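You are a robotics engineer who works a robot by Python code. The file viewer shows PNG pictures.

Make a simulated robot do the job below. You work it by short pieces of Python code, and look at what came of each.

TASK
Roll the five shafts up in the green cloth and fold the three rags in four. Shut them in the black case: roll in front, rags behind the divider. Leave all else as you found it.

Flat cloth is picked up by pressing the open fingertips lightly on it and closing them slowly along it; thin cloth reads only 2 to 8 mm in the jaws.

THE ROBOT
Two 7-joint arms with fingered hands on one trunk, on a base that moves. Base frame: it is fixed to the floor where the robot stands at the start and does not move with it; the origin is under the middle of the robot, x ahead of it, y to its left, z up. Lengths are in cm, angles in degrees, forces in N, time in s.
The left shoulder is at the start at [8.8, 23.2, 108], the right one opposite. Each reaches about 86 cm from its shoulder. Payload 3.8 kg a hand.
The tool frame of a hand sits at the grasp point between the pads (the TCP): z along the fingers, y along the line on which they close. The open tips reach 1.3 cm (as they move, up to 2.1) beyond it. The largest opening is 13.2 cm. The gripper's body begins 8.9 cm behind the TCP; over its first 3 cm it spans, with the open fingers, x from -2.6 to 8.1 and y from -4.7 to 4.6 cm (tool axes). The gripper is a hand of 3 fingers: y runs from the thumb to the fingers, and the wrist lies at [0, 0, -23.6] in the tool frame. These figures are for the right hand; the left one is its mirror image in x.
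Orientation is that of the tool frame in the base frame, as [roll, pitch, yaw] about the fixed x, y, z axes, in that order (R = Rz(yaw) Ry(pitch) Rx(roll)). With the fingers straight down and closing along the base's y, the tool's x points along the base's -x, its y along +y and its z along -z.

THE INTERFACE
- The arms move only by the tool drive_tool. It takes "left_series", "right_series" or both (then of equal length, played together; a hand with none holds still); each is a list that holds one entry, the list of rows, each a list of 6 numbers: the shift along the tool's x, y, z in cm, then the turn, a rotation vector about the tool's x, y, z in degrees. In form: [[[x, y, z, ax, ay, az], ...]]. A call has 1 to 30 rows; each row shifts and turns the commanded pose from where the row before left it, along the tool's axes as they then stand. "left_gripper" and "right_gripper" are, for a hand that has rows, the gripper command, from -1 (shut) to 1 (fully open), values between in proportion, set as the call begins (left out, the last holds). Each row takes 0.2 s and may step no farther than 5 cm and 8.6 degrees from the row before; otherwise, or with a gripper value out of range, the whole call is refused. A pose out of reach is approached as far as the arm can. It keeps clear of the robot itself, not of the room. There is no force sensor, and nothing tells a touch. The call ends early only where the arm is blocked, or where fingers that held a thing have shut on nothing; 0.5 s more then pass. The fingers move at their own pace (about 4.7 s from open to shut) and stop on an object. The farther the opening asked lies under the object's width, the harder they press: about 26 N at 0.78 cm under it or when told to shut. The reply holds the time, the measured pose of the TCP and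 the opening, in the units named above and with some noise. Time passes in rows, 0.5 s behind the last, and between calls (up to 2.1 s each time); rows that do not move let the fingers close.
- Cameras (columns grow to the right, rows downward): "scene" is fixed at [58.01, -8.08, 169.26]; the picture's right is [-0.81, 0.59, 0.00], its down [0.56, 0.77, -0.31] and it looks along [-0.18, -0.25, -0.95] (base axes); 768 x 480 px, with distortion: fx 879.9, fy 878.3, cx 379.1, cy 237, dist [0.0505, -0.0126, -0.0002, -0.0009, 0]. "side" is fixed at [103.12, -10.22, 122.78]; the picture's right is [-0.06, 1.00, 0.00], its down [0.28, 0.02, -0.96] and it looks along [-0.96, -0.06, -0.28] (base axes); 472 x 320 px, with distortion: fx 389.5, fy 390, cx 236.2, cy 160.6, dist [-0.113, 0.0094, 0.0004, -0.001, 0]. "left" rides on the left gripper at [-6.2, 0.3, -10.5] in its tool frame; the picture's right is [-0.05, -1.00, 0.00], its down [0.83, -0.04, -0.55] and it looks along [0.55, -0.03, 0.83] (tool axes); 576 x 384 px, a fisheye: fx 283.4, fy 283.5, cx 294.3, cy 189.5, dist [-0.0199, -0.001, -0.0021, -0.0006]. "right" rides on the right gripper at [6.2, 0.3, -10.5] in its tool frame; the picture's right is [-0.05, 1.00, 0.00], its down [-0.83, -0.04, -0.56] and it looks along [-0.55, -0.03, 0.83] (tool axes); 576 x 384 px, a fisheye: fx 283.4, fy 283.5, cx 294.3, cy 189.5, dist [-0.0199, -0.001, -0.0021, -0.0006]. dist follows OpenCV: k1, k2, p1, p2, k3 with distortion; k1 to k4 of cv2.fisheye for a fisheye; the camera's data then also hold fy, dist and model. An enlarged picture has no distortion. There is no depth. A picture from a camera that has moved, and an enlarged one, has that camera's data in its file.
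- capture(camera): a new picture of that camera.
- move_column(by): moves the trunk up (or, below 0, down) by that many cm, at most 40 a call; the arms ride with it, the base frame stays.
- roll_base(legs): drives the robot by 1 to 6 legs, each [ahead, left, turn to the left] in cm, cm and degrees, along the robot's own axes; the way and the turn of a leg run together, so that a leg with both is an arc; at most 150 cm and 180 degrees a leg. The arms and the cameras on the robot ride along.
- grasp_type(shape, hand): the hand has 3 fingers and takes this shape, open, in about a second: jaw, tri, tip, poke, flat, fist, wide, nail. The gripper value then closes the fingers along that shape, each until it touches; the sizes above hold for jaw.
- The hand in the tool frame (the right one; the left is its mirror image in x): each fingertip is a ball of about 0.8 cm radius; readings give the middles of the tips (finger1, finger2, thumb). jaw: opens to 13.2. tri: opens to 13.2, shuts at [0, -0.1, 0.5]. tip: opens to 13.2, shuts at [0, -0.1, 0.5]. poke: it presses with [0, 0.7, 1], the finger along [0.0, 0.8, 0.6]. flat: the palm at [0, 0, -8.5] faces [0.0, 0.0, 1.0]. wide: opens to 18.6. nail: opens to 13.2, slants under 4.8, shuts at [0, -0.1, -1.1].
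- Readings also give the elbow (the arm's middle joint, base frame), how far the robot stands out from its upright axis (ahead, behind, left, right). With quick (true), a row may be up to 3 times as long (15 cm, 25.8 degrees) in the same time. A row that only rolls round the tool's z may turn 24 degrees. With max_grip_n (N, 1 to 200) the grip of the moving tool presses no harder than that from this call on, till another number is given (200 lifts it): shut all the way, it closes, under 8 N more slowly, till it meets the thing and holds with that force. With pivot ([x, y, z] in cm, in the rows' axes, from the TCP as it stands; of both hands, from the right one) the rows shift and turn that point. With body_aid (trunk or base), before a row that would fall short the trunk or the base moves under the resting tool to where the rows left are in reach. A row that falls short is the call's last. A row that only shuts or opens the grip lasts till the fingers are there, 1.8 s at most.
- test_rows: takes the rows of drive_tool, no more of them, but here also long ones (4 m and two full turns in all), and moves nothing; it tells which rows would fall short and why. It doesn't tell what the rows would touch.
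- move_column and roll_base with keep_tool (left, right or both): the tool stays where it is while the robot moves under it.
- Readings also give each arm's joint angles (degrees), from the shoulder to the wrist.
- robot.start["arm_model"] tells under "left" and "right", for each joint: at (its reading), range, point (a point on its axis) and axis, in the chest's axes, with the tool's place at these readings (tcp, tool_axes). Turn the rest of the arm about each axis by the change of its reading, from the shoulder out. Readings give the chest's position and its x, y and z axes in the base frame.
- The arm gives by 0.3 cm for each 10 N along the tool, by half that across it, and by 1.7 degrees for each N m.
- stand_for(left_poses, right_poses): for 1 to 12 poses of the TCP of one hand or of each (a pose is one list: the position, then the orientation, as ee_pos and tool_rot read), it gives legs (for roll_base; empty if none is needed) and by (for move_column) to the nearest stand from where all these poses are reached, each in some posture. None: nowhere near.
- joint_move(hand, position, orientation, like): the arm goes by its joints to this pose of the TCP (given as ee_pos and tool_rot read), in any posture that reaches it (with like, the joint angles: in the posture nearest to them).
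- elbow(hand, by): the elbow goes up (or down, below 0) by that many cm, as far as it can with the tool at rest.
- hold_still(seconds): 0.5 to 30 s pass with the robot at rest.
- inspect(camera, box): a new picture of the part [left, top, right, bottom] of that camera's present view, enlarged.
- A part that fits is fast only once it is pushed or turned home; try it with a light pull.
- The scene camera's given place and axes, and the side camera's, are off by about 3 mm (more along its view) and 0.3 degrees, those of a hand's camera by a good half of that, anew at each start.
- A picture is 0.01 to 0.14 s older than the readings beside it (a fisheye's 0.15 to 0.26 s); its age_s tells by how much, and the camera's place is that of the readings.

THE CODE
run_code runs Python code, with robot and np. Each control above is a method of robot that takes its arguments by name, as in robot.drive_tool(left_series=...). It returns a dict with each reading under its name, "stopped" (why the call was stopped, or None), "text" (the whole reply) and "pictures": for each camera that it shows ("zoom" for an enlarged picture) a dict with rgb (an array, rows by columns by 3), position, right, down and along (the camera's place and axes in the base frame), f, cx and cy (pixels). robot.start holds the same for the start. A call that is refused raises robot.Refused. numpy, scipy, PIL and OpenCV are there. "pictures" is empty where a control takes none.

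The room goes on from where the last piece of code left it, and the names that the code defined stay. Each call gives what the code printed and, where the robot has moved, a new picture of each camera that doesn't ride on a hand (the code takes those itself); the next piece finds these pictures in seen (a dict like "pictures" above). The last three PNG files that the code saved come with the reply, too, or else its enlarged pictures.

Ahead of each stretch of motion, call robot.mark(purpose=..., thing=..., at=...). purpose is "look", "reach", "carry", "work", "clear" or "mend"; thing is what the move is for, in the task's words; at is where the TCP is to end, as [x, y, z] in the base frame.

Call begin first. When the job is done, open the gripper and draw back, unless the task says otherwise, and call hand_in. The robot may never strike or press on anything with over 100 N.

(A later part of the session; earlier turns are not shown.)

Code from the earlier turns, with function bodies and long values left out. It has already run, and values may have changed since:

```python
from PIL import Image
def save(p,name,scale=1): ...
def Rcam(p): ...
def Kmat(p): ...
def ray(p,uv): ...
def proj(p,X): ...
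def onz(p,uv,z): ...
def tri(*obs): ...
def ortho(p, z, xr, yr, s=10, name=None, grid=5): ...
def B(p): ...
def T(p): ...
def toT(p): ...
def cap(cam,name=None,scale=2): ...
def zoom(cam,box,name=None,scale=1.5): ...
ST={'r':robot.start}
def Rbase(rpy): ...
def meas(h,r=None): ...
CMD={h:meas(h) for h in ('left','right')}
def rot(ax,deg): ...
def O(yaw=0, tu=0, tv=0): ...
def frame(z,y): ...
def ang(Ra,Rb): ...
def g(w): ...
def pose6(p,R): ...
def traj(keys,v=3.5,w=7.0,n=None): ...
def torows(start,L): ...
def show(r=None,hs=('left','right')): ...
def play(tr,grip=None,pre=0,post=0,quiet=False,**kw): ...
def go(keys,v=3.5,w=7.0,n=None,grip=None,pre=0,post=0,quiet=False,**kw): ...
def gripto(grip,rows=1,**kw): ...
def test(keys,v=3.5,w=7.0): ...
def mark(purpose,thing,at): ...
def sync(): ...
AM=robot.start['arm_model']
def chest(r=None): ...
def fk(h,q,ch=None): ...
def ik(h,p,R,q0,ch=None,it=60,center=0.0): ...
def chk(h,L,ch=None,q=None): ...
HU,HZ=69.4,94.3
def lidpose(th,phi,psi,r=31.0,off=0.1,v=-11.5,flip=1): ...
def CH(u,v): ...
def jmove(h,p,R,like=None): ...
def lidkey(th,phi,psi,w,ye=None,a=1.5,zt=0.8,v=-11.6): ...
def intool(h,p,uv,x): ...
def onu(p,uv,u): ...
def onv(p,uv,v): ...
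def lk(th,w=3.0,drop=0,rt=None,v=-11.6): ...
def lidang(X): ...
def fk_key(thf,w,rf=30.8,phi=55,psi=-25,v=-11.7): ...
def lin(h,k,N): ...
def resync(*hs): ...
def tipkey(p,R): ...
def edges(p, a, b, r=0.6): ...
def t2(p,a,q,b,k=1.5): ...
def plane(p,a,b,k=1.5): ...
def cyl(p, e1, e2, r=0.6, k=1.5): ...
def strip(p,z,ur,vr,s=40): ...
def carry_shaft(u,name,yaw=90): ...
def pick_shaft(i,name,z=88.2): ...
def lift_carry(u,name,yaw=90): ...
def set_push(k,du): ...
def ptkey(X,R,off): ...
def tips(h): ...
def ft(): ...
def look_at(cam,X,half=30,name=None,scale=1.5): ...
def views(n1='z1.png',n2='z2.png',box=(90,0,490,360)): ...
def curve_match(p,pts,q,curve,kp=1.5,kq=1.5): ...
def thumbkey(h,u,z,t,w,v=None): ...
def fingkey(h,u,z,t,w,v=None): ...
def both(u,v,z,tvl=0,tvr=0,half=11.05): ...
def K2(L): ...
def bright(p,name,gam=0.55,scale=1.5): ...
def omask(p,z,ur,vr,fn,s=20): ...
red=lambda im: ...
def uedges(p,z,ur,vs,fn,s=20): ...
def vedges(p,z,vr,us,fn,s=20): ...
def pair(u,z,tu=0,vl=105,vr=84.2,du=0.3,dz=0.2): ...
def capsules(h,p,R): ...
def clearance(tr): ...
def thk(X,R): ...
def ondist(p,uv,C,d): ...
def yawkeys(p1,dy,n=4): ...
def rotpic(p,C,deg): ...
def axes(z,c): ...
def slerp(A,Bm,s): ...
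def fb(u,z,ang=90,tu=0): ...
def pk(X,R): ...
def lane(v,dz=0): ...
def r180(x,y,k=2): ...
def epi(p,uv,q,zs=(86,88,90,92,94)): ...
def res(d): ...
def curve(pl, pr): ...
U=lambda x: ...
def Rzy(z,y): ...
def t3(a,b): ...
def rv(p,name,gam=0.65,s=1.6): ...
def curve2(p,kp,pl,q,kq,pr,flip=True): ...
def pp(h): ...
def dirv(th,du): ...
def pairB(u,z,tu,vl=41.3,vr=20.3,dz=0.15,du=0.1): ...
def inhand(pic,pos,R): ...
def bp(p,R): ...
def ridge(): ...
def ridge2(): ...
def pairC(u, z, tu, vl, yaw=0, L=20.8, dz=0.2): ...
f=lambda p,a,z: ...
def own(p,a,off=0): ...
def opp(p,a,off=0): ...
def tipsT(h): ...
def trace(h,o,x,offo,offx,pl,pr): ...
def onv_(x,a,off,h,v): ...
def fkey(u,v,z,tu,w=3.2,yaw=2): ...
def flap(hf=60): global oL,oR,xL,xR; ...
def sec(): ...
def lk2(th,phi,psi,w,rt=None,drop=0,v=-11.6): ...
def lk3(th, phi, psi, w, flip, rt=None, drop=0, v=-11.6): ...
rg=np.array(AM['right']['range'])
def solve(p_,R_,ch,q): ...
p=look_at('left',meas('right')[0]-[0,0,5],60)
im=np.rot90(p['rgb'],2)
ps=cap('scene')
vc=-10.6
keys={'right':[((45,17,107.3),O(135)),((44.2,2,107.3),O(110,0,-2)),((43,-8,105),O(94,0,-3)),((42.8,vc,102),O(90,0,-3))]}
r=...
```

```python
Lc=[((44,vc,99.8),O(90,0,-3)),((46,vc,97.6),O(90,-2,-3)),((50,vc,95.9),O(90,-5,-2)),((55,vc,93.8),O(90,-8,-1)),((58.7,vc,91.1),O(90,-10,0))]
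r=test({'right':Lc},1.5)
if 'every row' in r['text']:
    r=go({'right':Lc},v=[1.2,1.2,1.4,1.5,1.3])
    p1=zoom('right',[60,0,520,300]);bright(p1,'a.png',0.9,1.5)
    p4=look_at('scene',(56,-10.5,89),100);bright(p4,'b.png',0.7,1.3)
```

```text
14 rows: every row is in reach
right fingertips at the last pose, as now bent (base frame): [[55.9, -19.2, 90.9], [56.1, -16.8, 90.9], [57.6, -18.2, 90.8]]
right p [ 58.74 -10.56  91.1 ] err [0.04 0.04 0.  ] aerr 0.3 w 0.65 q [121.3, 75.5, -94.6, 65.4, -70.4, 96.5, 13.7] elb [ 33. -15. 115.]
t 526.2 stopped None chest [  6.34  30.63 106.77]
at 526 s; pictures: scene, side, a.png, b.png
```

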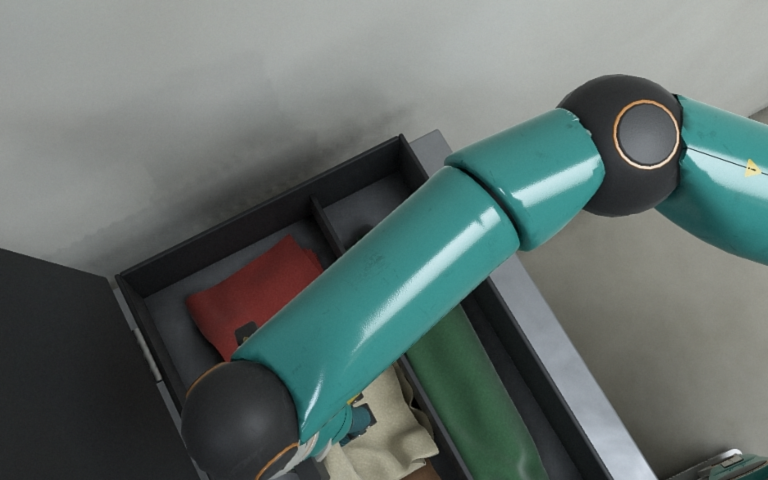

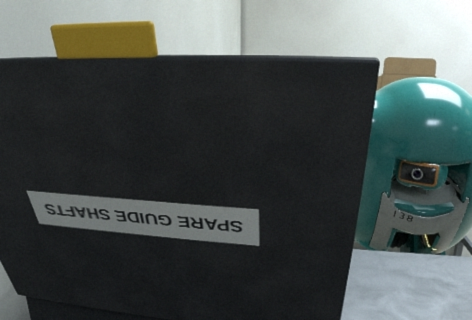

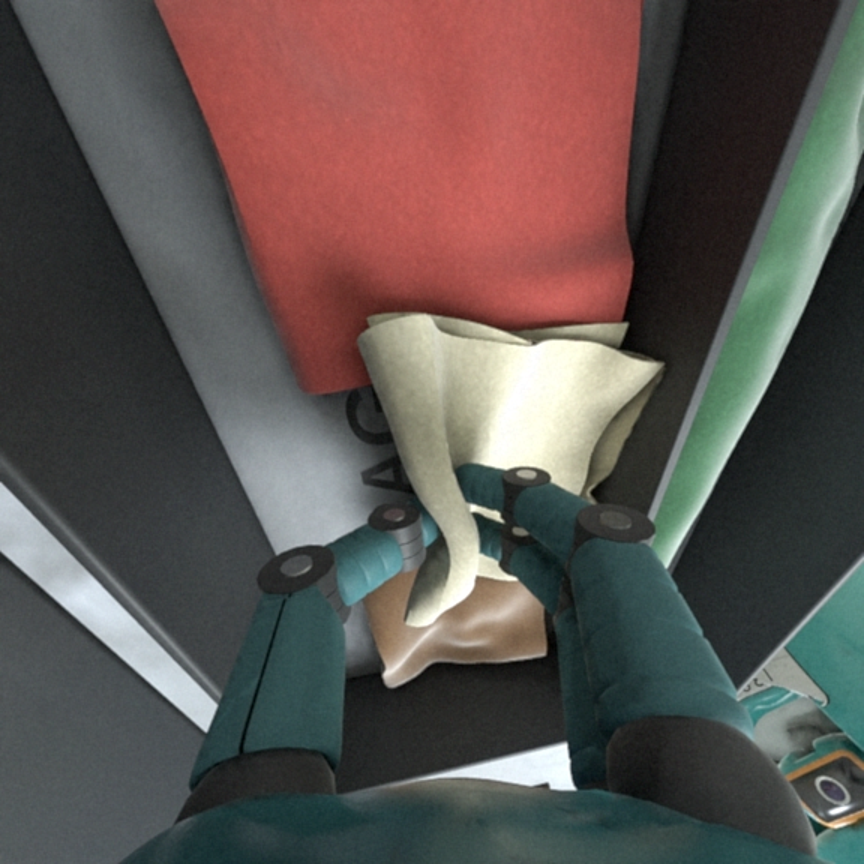

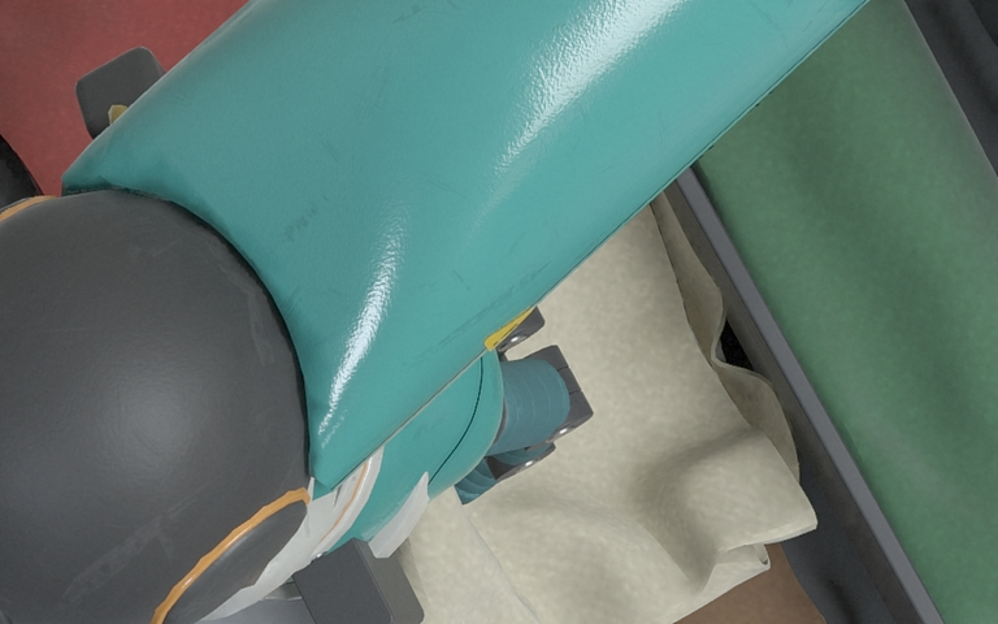

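```python
r=go({'right':[((60.5,vc,89.3),O(90,-10,0))]},v=0.9,quiet=True)
mark('clear','cream rag',(59,vc,103))
r=go({'right':[((60.8,vc,89.5),O(90,-9,0))]},n=[5],grip={'right':3.0})
p1=zoom('right',[100,0,480,290]);bright(p1,'a.png',0.9,1.5)
p4=look_at('scene',(56,-10.5,89),100);bright(p4,'b.png',0.7,1.3)
```

```text
right p [ 60.82 -10.53  89.46] err [ 0.02  0.07 -0.04] aerr 0.2 w 2.95 q [121.0, 71.5, -97.7, 59.0, -69.0, 93.8, 10.5] elb [ 35. -13. 115.]
t 528.4 stopped None chest [  6.35  30.64 106.7 ]
at 528 s; pictures: scene, side, a.png, b.png
```

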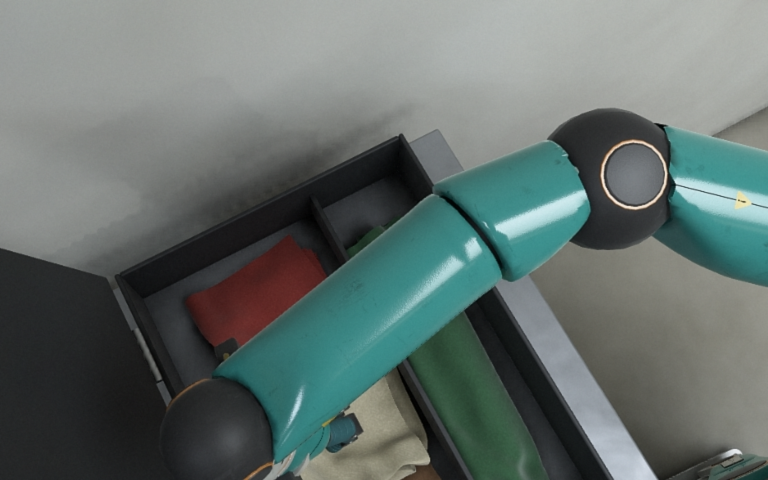

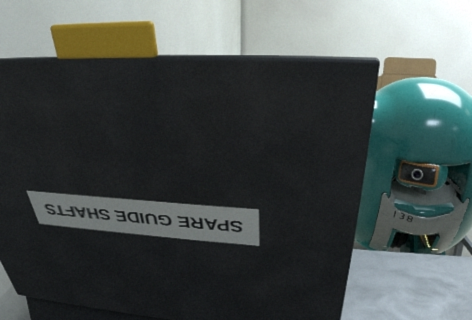

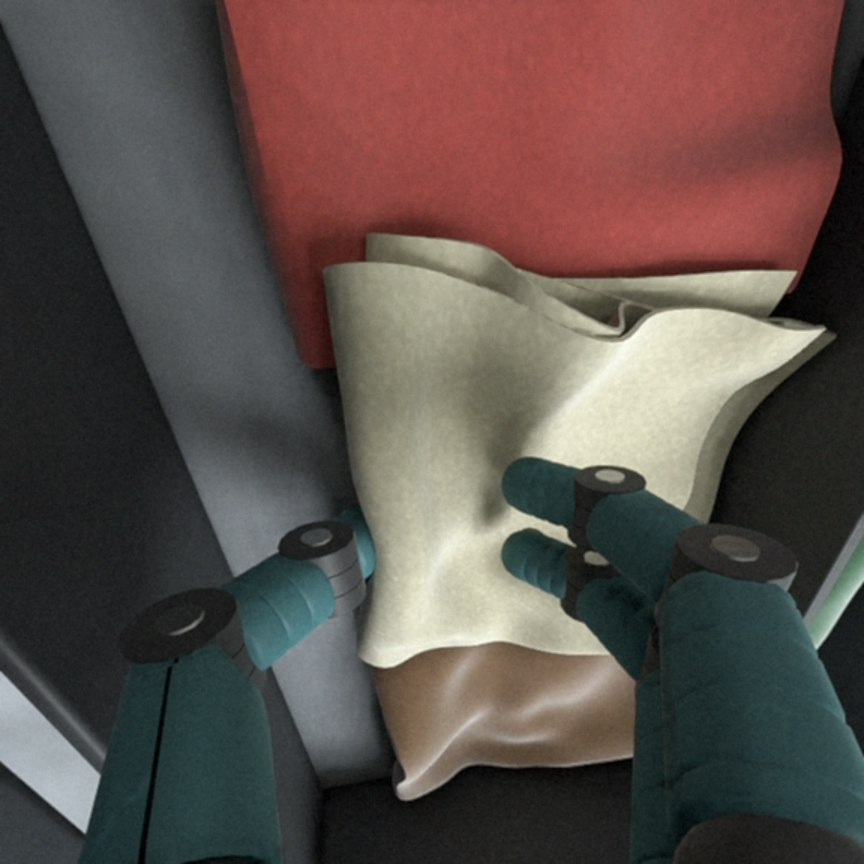

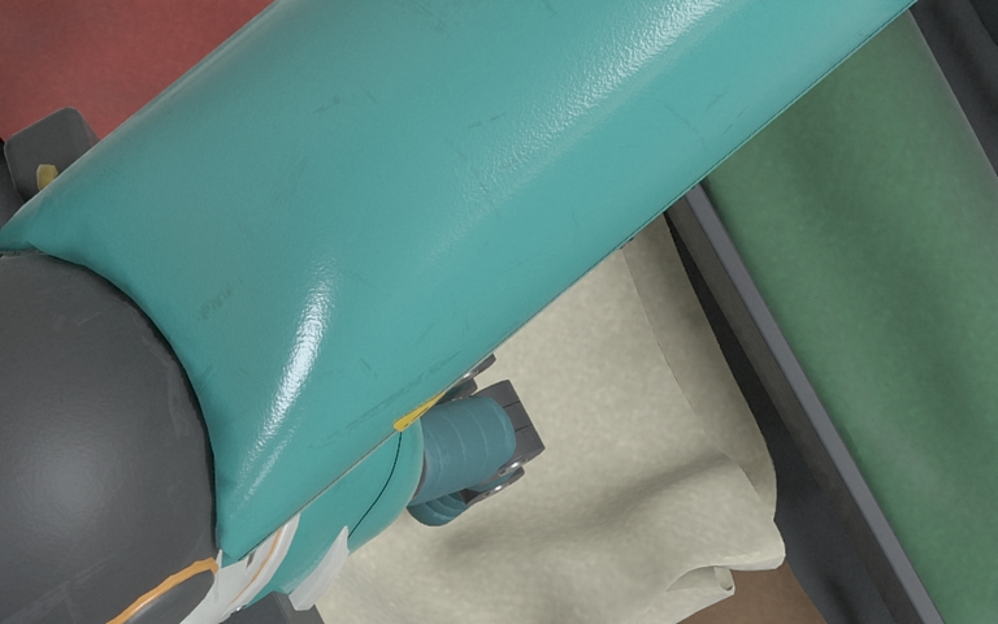

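```python
keys={'right':[((62.5,vc,90.4),O(90,5,0)),((63.8,vc,92),O(90,14,0)),((63,vc,96),O(90,14,0)),((60,vc,102),O(90,10,0))]}
r=go(keys,v=[0.8,0.8,1.6,2.6])
p2=zoom('right',[60,0,520,300]);bright(p2,'b.png',0.9,1.6)
p3=look_at('right',(57.5,-11,87.5),75);bright(p3,'a.png',1.0,1.6)
```

```text
right p [ 60.05 -10.49 102.01] err [0.05 0.11 0.01] aerr 0.4 w 2.95 q [131.9, 87.1, -89.1, 79.5, -76.3, 91.3, 20.5] elb [ 28. -18. 119.]
t 531.2 stopped None chest [  6.37  30.64 106.7 ]
at 531 s; pictures: scene, side, b.png, a.png
```

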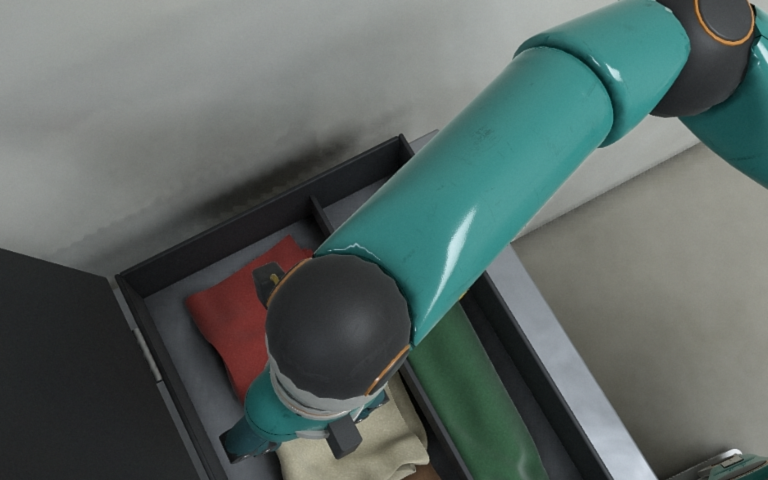

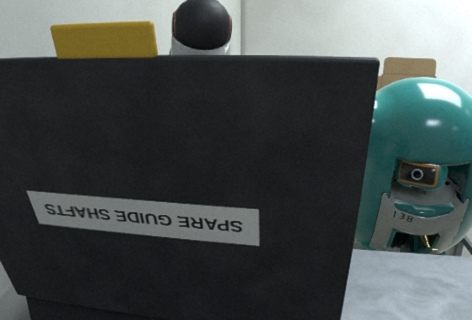

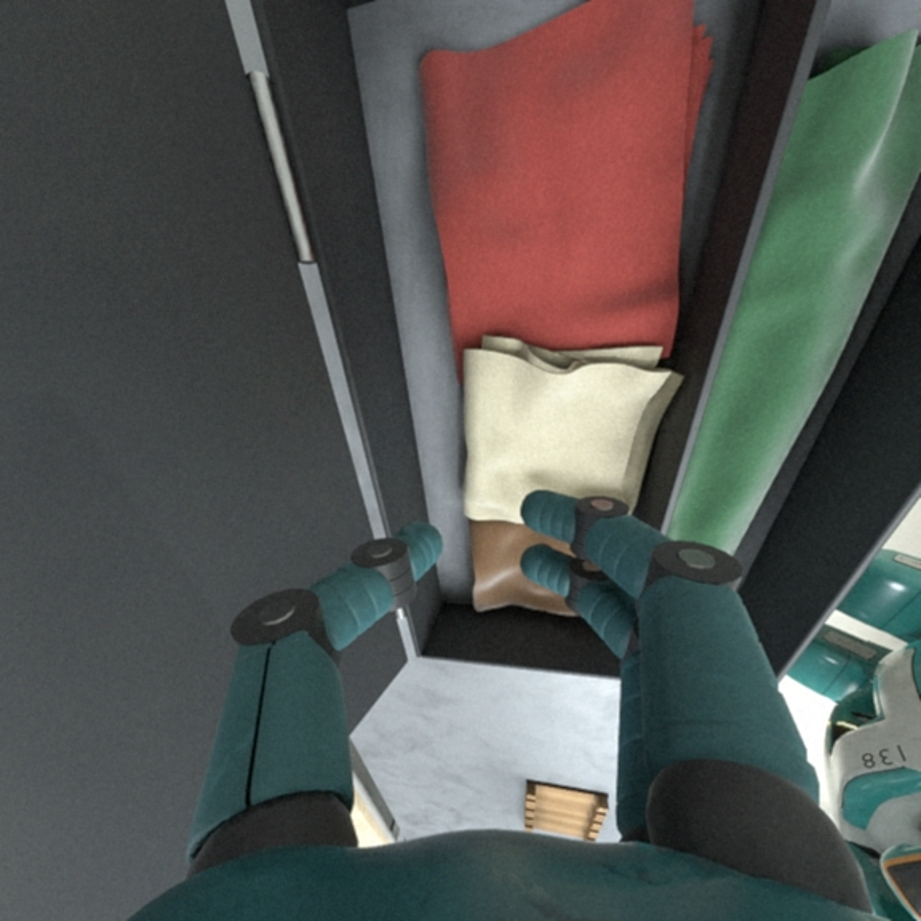

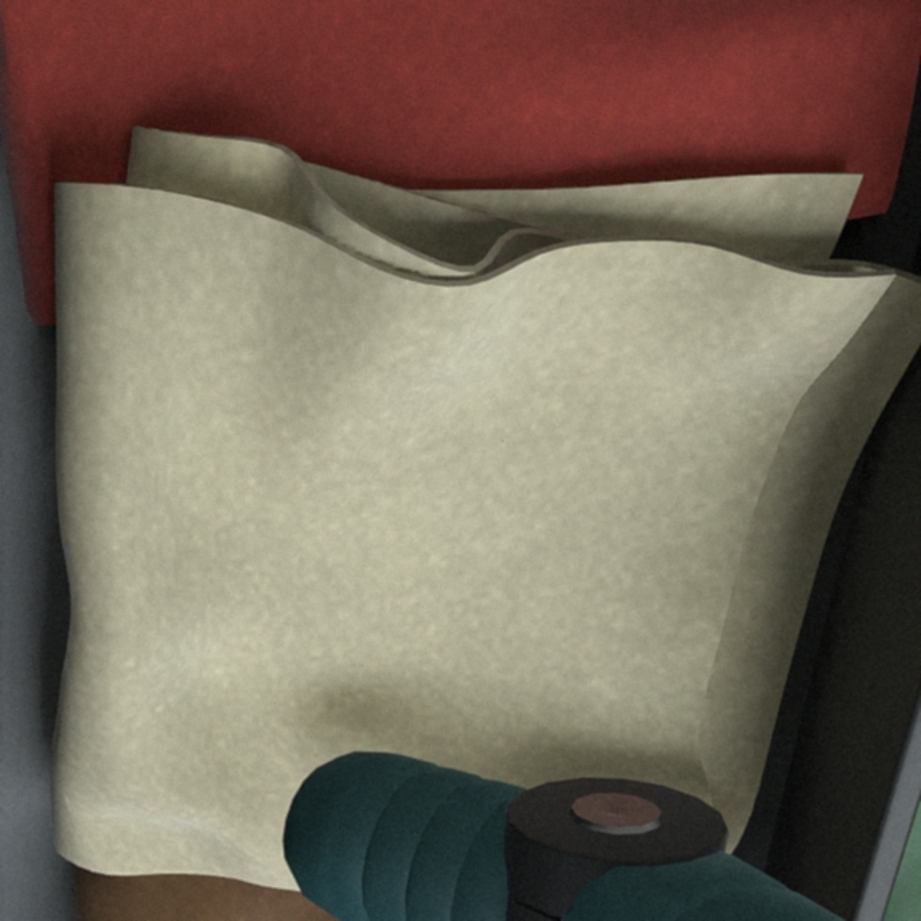

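```python
def t4(a,b): return tri((p1,(a[0]/1.5,a[1]/1.5)),(p3,(b[0]/1.6,b[1]/1.6)))
print('wave',t4((617,337),(455,285)),'top corner',t4((825,328),(896,275)),'bottom corner',t4((797,271),(863,174)))
p5=look_at('scene',(54,-6,88),70);bright(p5,'b.png',0.7,1.3)
pt=zoom('side',[30,0,190,80]);save(pt,'a.png',1.8)
ptr=cap('right');print('tab in right cam',proj(ptr,(77,-11.5,124)))
pl_=cap('left');print('tab in left cam',proj(pl_,(77,-11.5,124)))
for th in (102,104,106):
    t=np.radians(th);print(th,[ (proj(pt,(69.4-r_*np.cos(t),v_,94.3+r_*np.sin(t)))[0]*1.8).round(0) for r_,v_ in ((32,-15.5),(32,-7.5),(29.5,-15.5),(29.5,-7.5))])
```

```text
wave (array([ 56.89, -15.35,  90.34]), [0.03, 0.03]) top corner (array([ 50.78, -15.11,  89.52]), [0.0, 0.0]) bottom corner (array([ 51.25, -16.34,  88.57]), [0.01, 0.01])
tab in right cam [[-72.8  361.94]]
tab in left cam [[386.66 448.83]]
102 [array([182., 101.]), array([693.,  91.]), array([224., 274.]), array([716., 273.])]
104 [array([137., 113.]), array([664., 102.]), array([185., 290.]), array([691., 289.])]
106 [array([ 89., 128.]), array([633., 118.]), array([144., 309.]), array([665., 309.])]
at 531 s; pictures: b.png, a.png
```

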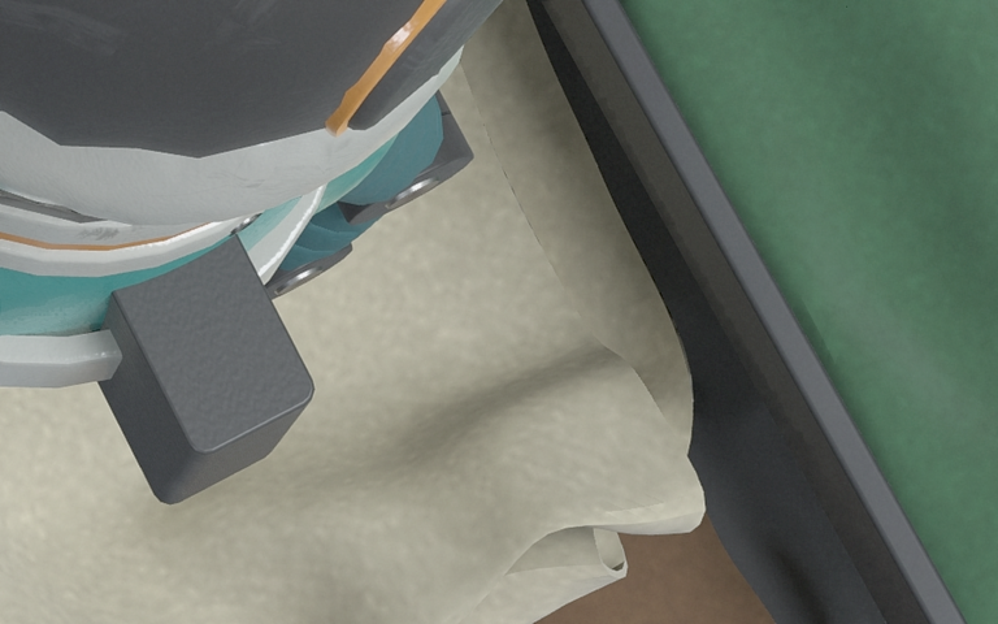

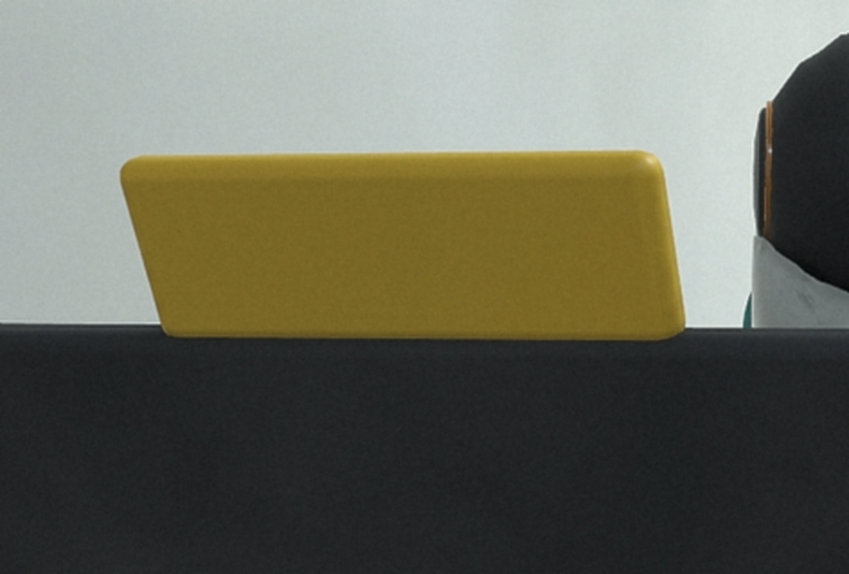

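```python
p6=look_at('left',(56,-10,89),45);im=np.rot90(p6['rgb'],2);Image.fromarray((255*(im/255.)**0.7).astype(np.uint8)).resize((1100,1100),Image.BICUBIC).save('a.png')
p7=look_at('right',(56,-15.5,89),42);bright(p7,'b.png',1.0,1.7)
```

```text
at 531 s; pictures: a.png, b.png
```

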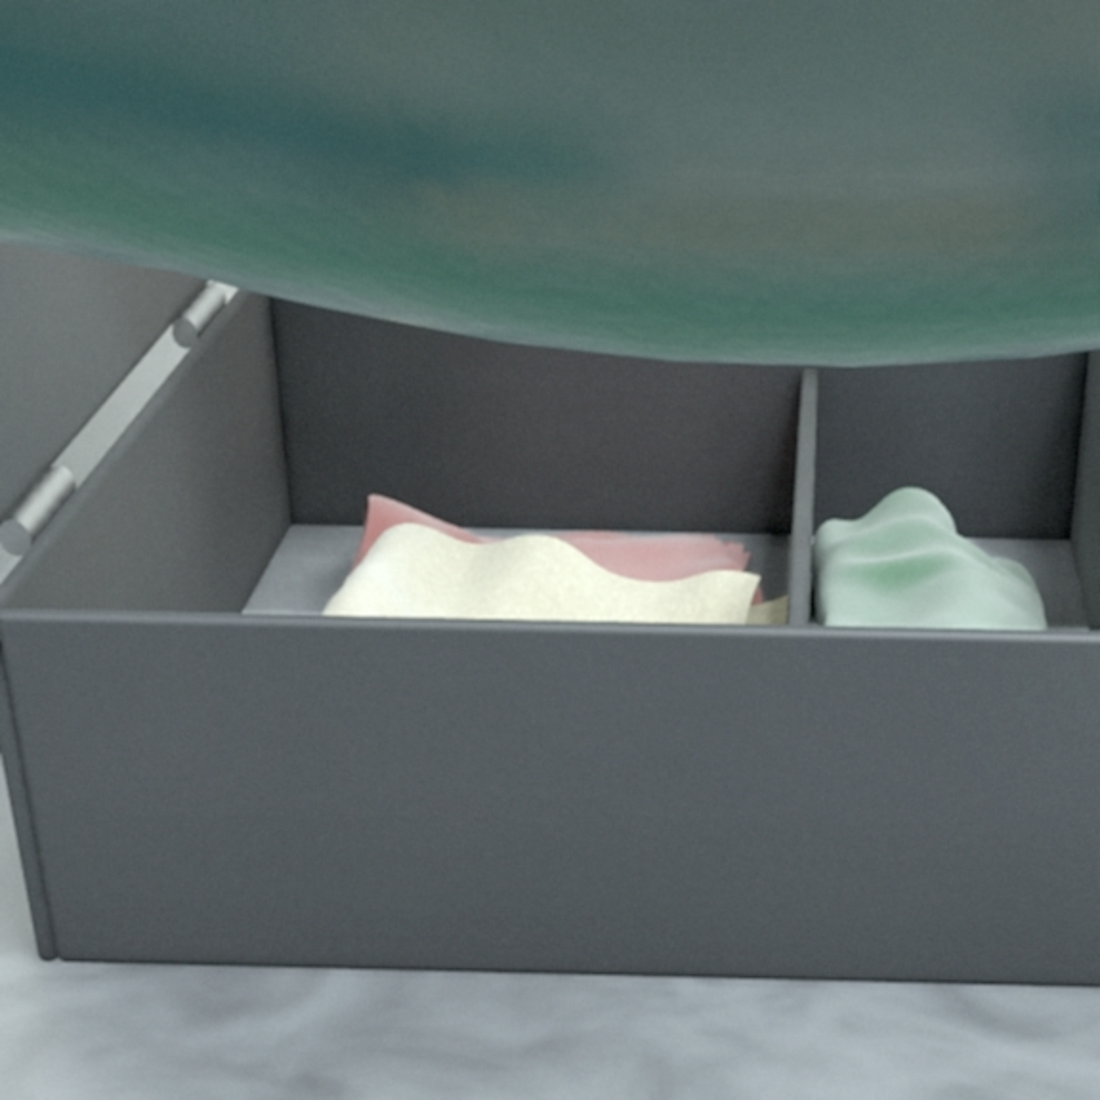

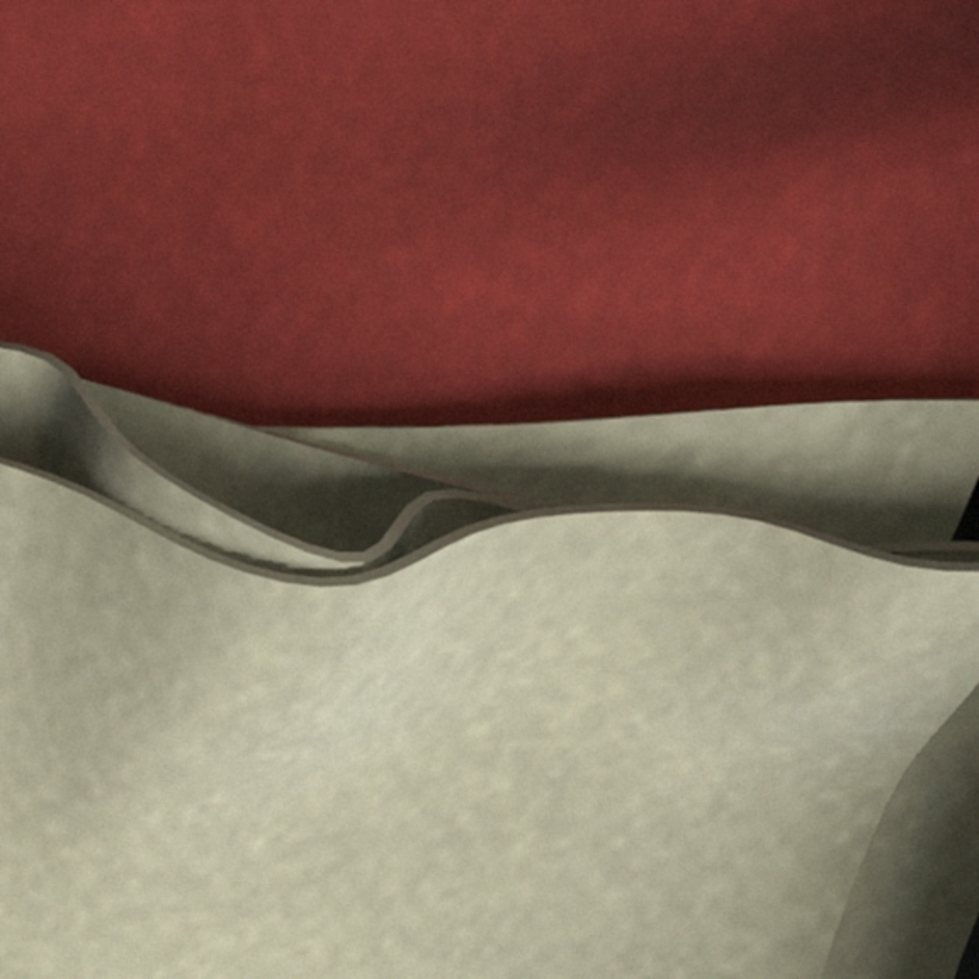

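```python
mark('work','cream rag',(59.1,-14.4,89.2))
r=go({'right':[((59.2,-14,94),O(90,2)),((59.1,-14.4,90.6),O(90,0)),((59.1,-14.4,89.2),O(90,0))]},v=[2.6,1.4,0.6],post=2)
p1=zoom('right',[100,0,480,290]);bright(p1,'b.png',0.9,1.4)
p6=look_at('left',(56,-10,89),32);im=np.rot90(p6['rgb'],2);Image.fromarray((255*(im/255.)**0.8).astype(np.uint8)).resize((900,900),Image.BICUBIC).save('a.png')
```

```text
right p [ 59.15 -14.34  89.21] err [0.05 0.06 0.01] aerr 0.2 w 2.95 q [119.2, 84.4, -94.7, 73.9, -73.6, 84.2, 12.9] elb [ 30. -18. 115.]
t 533.4 stopped None chest [  6.36  30.64 106.7 ]
at 533 s; pictures: scene, side, b.png, a.png
```

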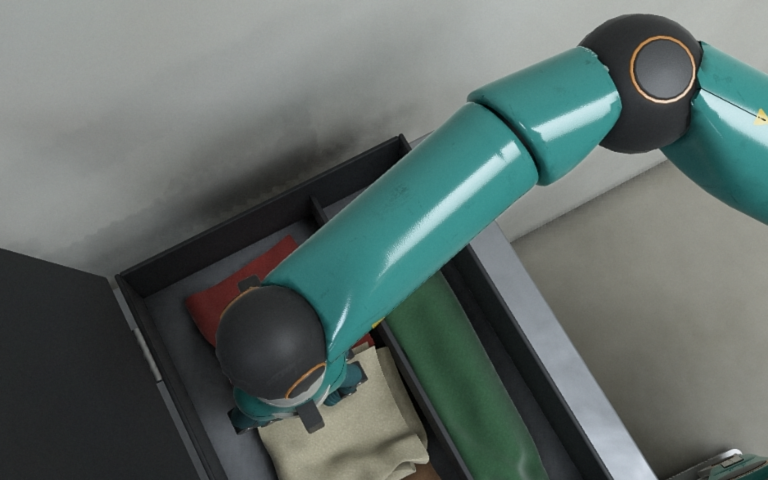

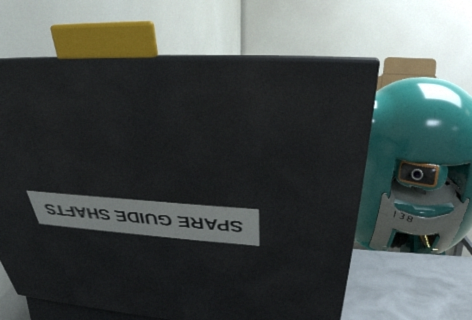

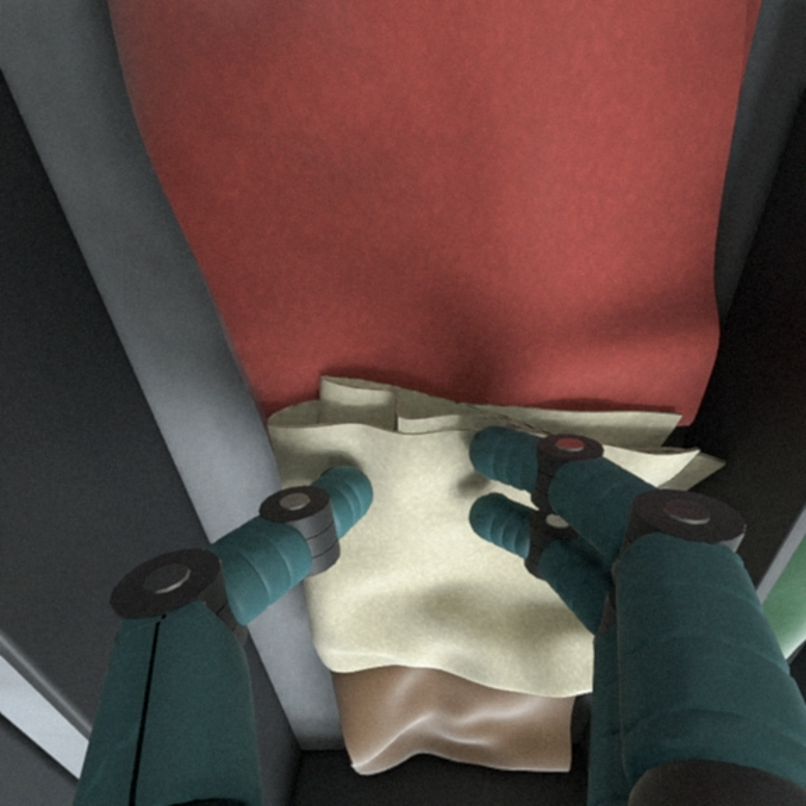

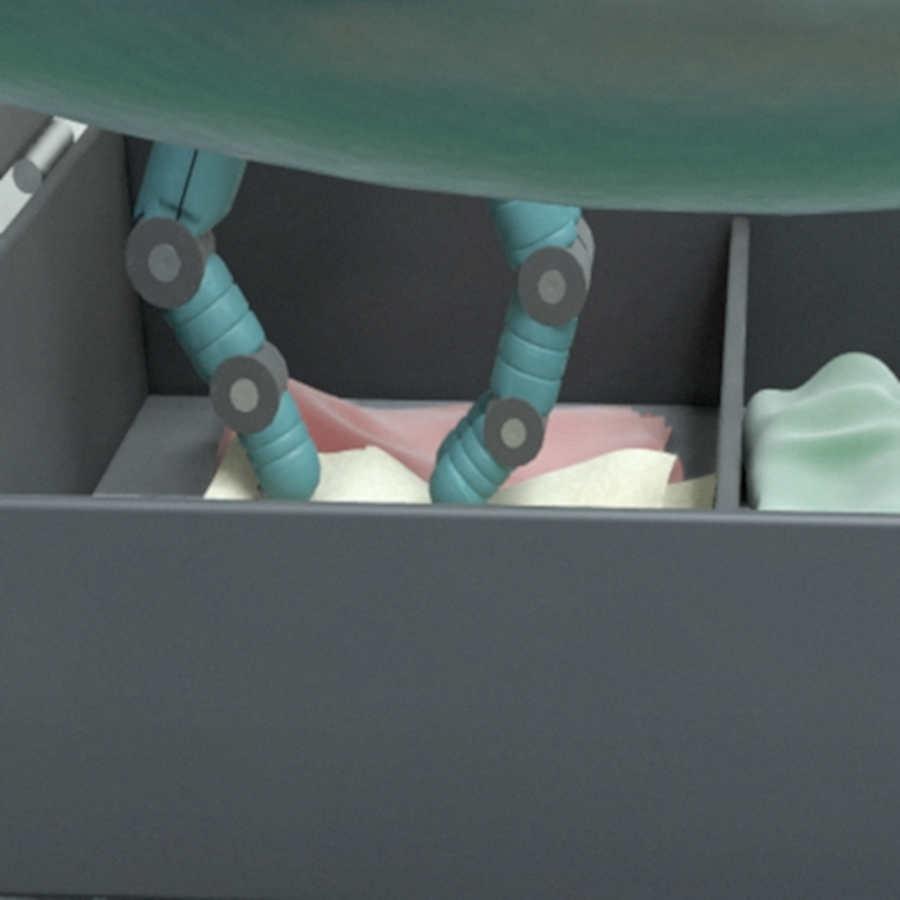

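```python
mark('reach','black case lid',(76.5,-11.5,123))
r=go({'right':[((59.1,-14.4,92),O(90,0)),((59.5,-13.5,99),O(90,6,-1)),((61,-12,108),O(90,17,-5))]},v=[1.4,2.6,3.2],grip={'right':3.6})
p2=zoom('right',[100,0,560,300]);bright(p2,'b.png',0.9,1.7)
p6=look_at('left',(56,-10,89),32);im=np.rot90(p6['rgb'],2);Image.fromarray((255*(im/255.)**0.8).astype(np.uint8)).resize((900,900),Image.BICUBIC).save('a.png')
ps=cap('scene');ortho(ps,93.9,(34,46),(-34,6),25,'c.png',grid=2)
```

```text
right p [ 61.   -11.94 108.04] err [0.   0.06 0.04] aerr 0.1 w 3.53 q [137.7, 87.1, -87.6, 78.3, -82.5, 94.1, 20.6] elb [ 27. -18. 120.]
t 535.4 stopped None chest [  6.32  30.63 106.75]
at 535 s; pictures: scene, side, b.png, a.png, c.png
```

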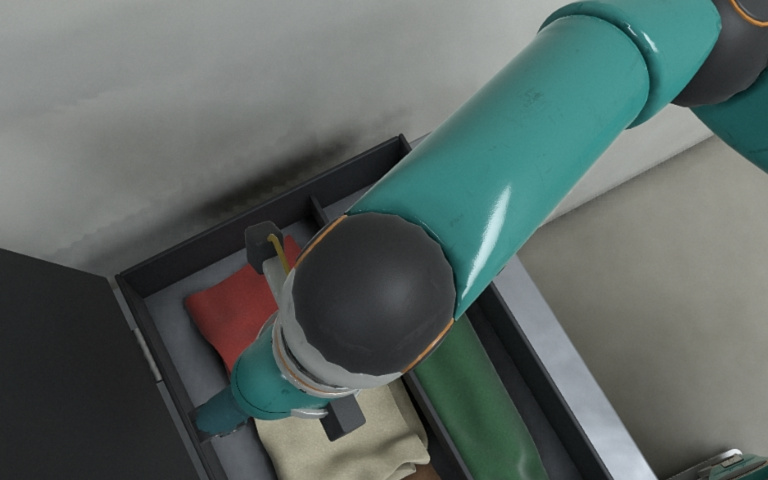

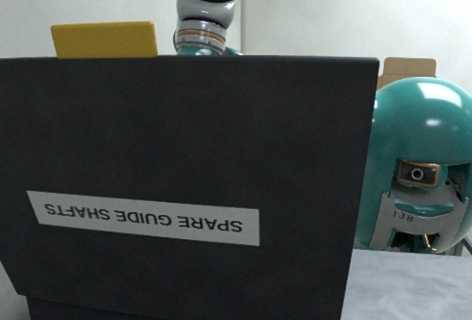

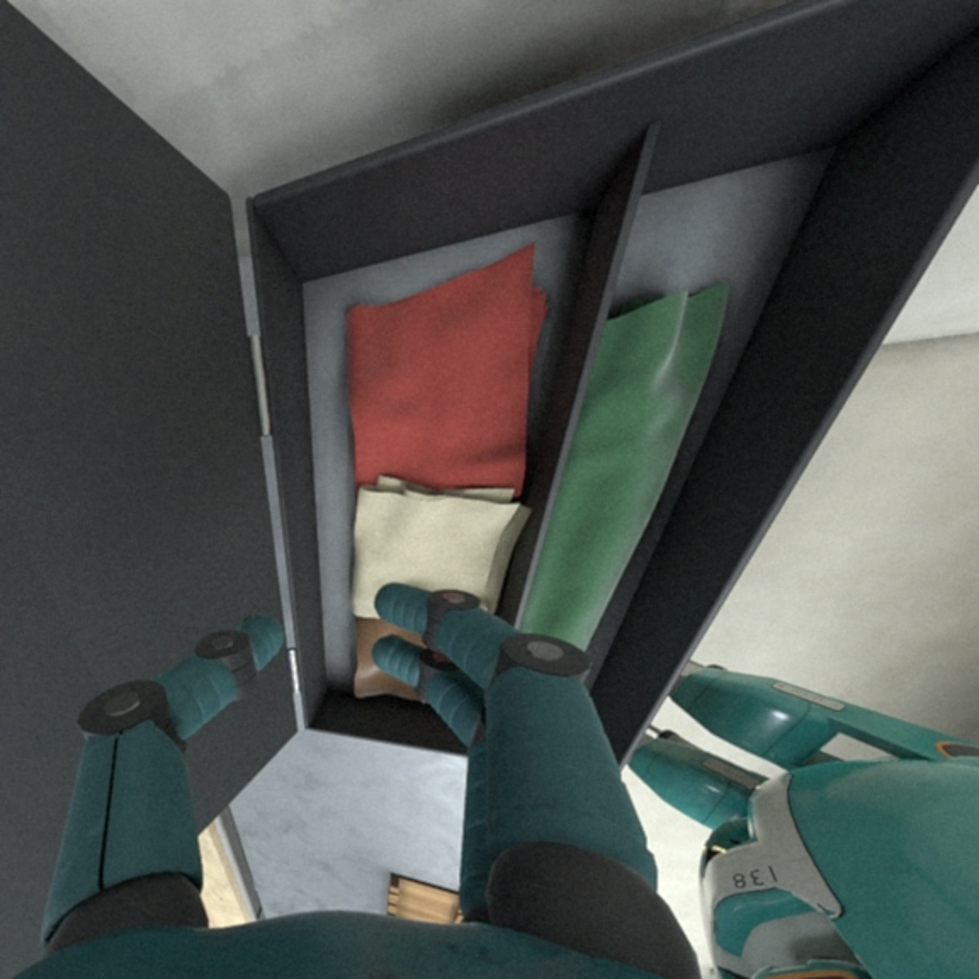

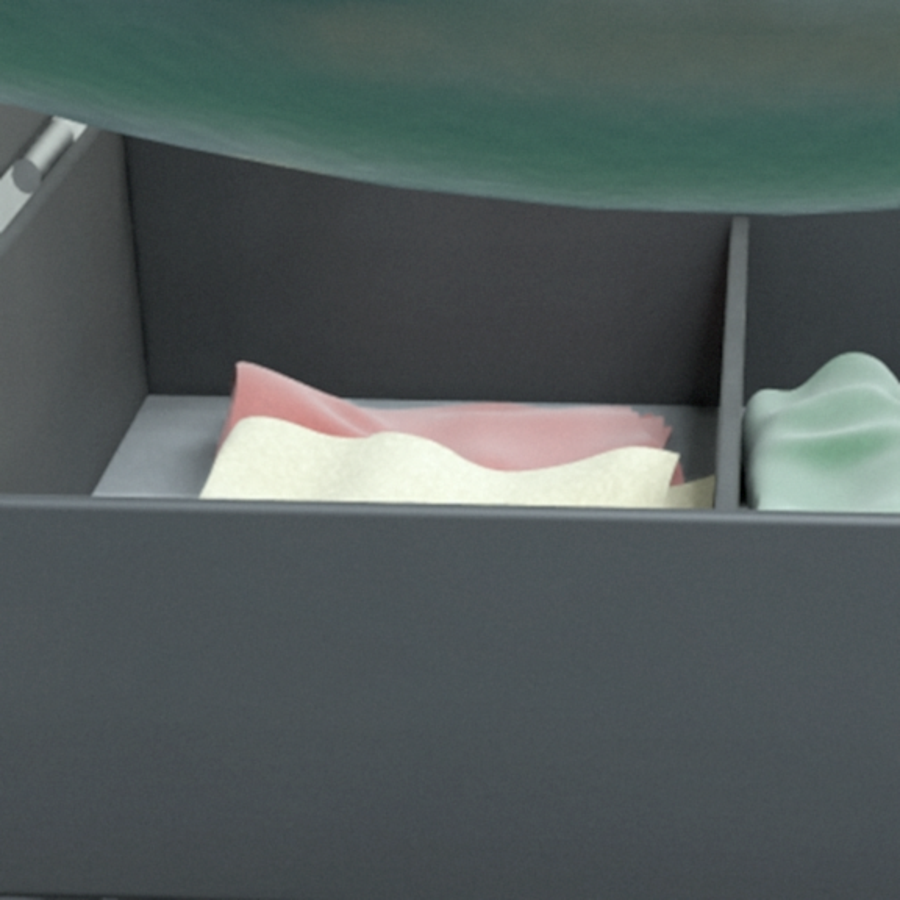

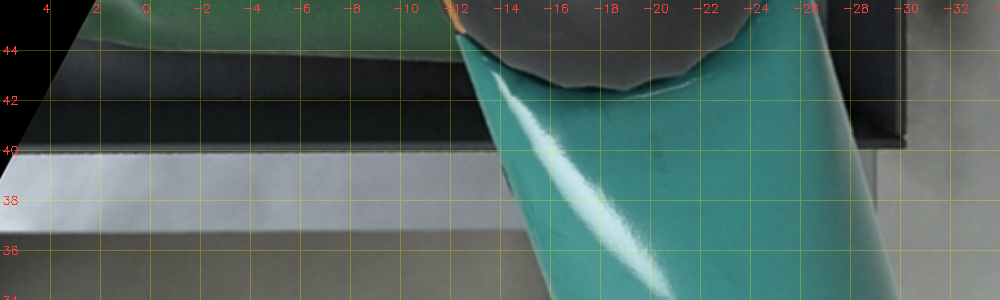

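```python
def tk(th,phi,psi,w,rt=30.6,off=1.5,v=-11.6):
    t=np.radians(th);d=np.array([-np.cos(t),0,np.sin(t)]);nrm=np.array([np.sin(t),0,np.cos(t)])
    R=lidpose(th,phi,psi,flip=-1)[1]
    return np.array([HU,v,HZ])+rt*d+off*nrm-R@np.array([0,-(w/2+0.85),0.45]),R
Pg,Rg=tk(104,48,-15,3.9);pre=Pg-5.5*Rg[:,2];print(Pg.round(1),pre.round(1),Rg.round(2))
keys={'right':[((65,-11,119),slerp(CMD['right'][1],Rg,.55)),(pre,Rg)]}
chk('right',keys['right']+[(Pg,Rg)]);r=test({'right':keys['right']+[(Pg,Rg)]},2.8)
if 'every row' in r['text']:
    r=go(keys,v=[3,2.2],grip={'right':7.5},post=1)
    q1=zoom('right',[120,0,470,290]);bright(q1,'a.png',0.75,1.7)
    q2=zoom('side',[20,0,200,90]);save(q2,'b.png',1.8)
```

```text
[ 75.9 -11.5 122.1] [ 72.3 -10.1 126. ] [[-0.17 -0.74  0.65]
 [-0.97  0.   -0.26]
 [ 0.19 -0.67 -0.72]]
right [ 65 -11 119] [141.  80. -76.  70. -97.  97.  21.] e 0.0 elb [ 29. -15. 123.]
right [ 72.33 -10.06 126.03] [ 146.   66.  -77.   48. -107.   89.   15.] e 0.0 elb [ 33.  -8. 125.]
right [ 75.89 -11.48 122.08] [ 141.   63.  -78.   41. -106.   82.   12.] e 0.0 elb [ 35.  -7. 124.]
10 rows: every row is in reach
right fingertips at the last pose, as now bent (base frame): [[71.8, -22.3, 120.2], [72.5, -20.0, 119.7], [76.0, -21.6, 123.6]]
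right p [ 72.38 -10.01 126.03] err [0.04 0.05 0.  ] aerr 0.3 w 7.42 q [150.0, 65.5, -86.5, 46.9, -100.3, 86.2, 14.8] elb [ 33.  -8. 126.]
t 537.6 stopped None chest [  6.38  30.66 106.59]
at 538 s; pictures: scene, side, a.png, b.png
```

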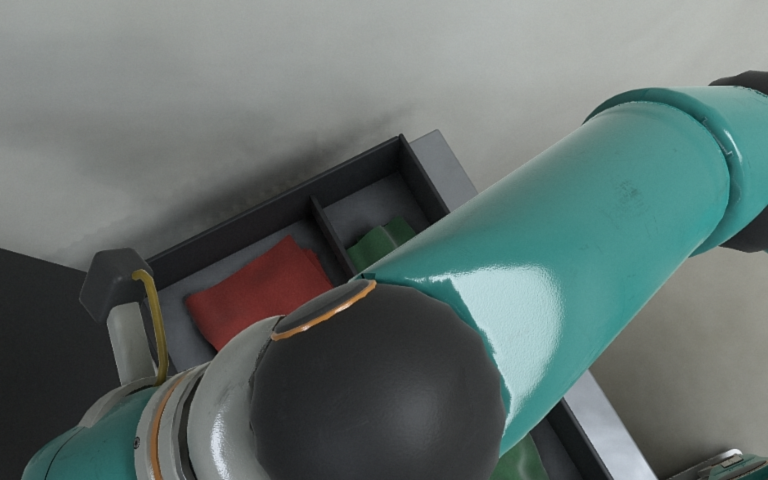

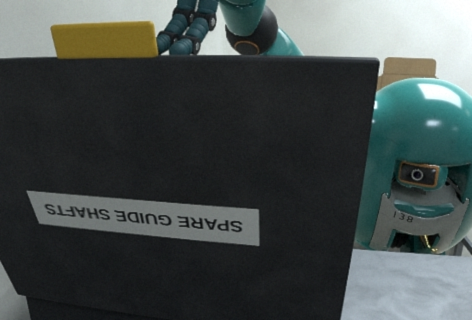

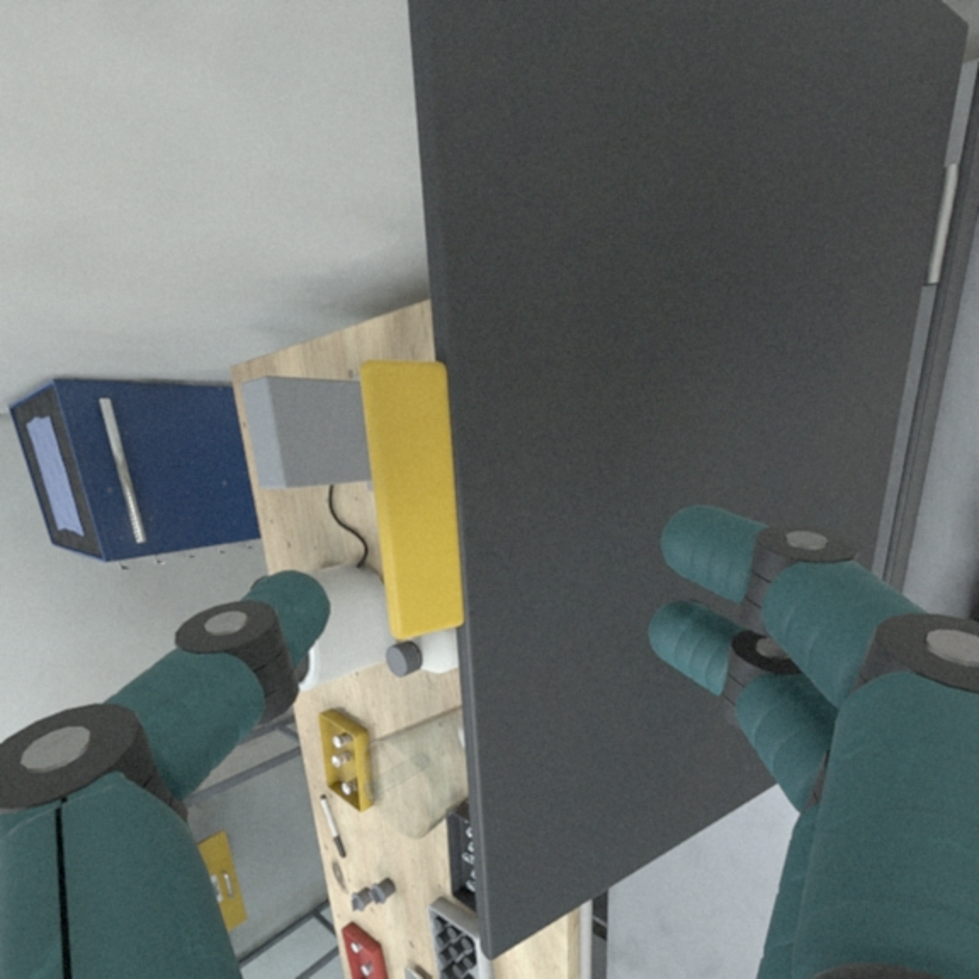

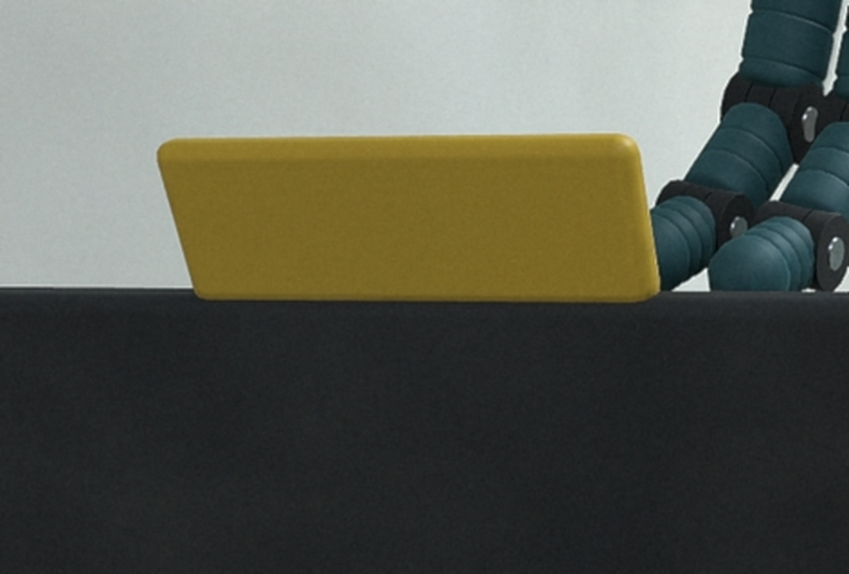

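```python
def t5(a,b): return tri((q1,(a[0]/1.7,a[1]/1.7)),(q2,(b[0]/1.8,b[1]/1.8)))
for nm,a,b in (('top -v',(364,362),(161,141)),('top +v',(392,637),(634,135)),('base -v',(440,361),(198,296)),('base +v',(460,626),(658,296))):
    X,e=t5(a,b);print(nm,X,e,'theta %.1f r %.1f'%(np.degrees(np.arctan2(X[2]-HZ,HU-X[0])),np.hypot(X[2]-HZ,HU-X[0])))
print('own only',[onv(q1,(a[0]/1.7,a[1]/1.7),v_).round(1) for a,v_ in (((364,362),-15.5),((392,637),-7.5))])
print('finger in side',proj(q2,tipsT('right')[1])[0]*1.8,proj(q2,tipsT('right')[0])[0]*1.8)
```

```text
top -v [ 77.42 -15.69 124.81] [0.13, 0.13] theta 104.7 r 31.5
top +v [ 77.81  -7.61 124.68] [0.23, 0.23] theta 105.5 r 31.5
base -v [ 76.95 -15.78 122.41] [0.18, 0.18] theta 105.0 r 29.1
base +v [ 77.11  -7.56 122.33] [0.14, 0.14] theta 105.4 r 29.1
own only [array([ 76.1, -15.5, 125.9]), array([ 78.7,  -7.5, 124.1])]
finger in side [728.85 282.67] [627.63 260.05]
at 538 s; pictures: none, as the robot has not moved
```

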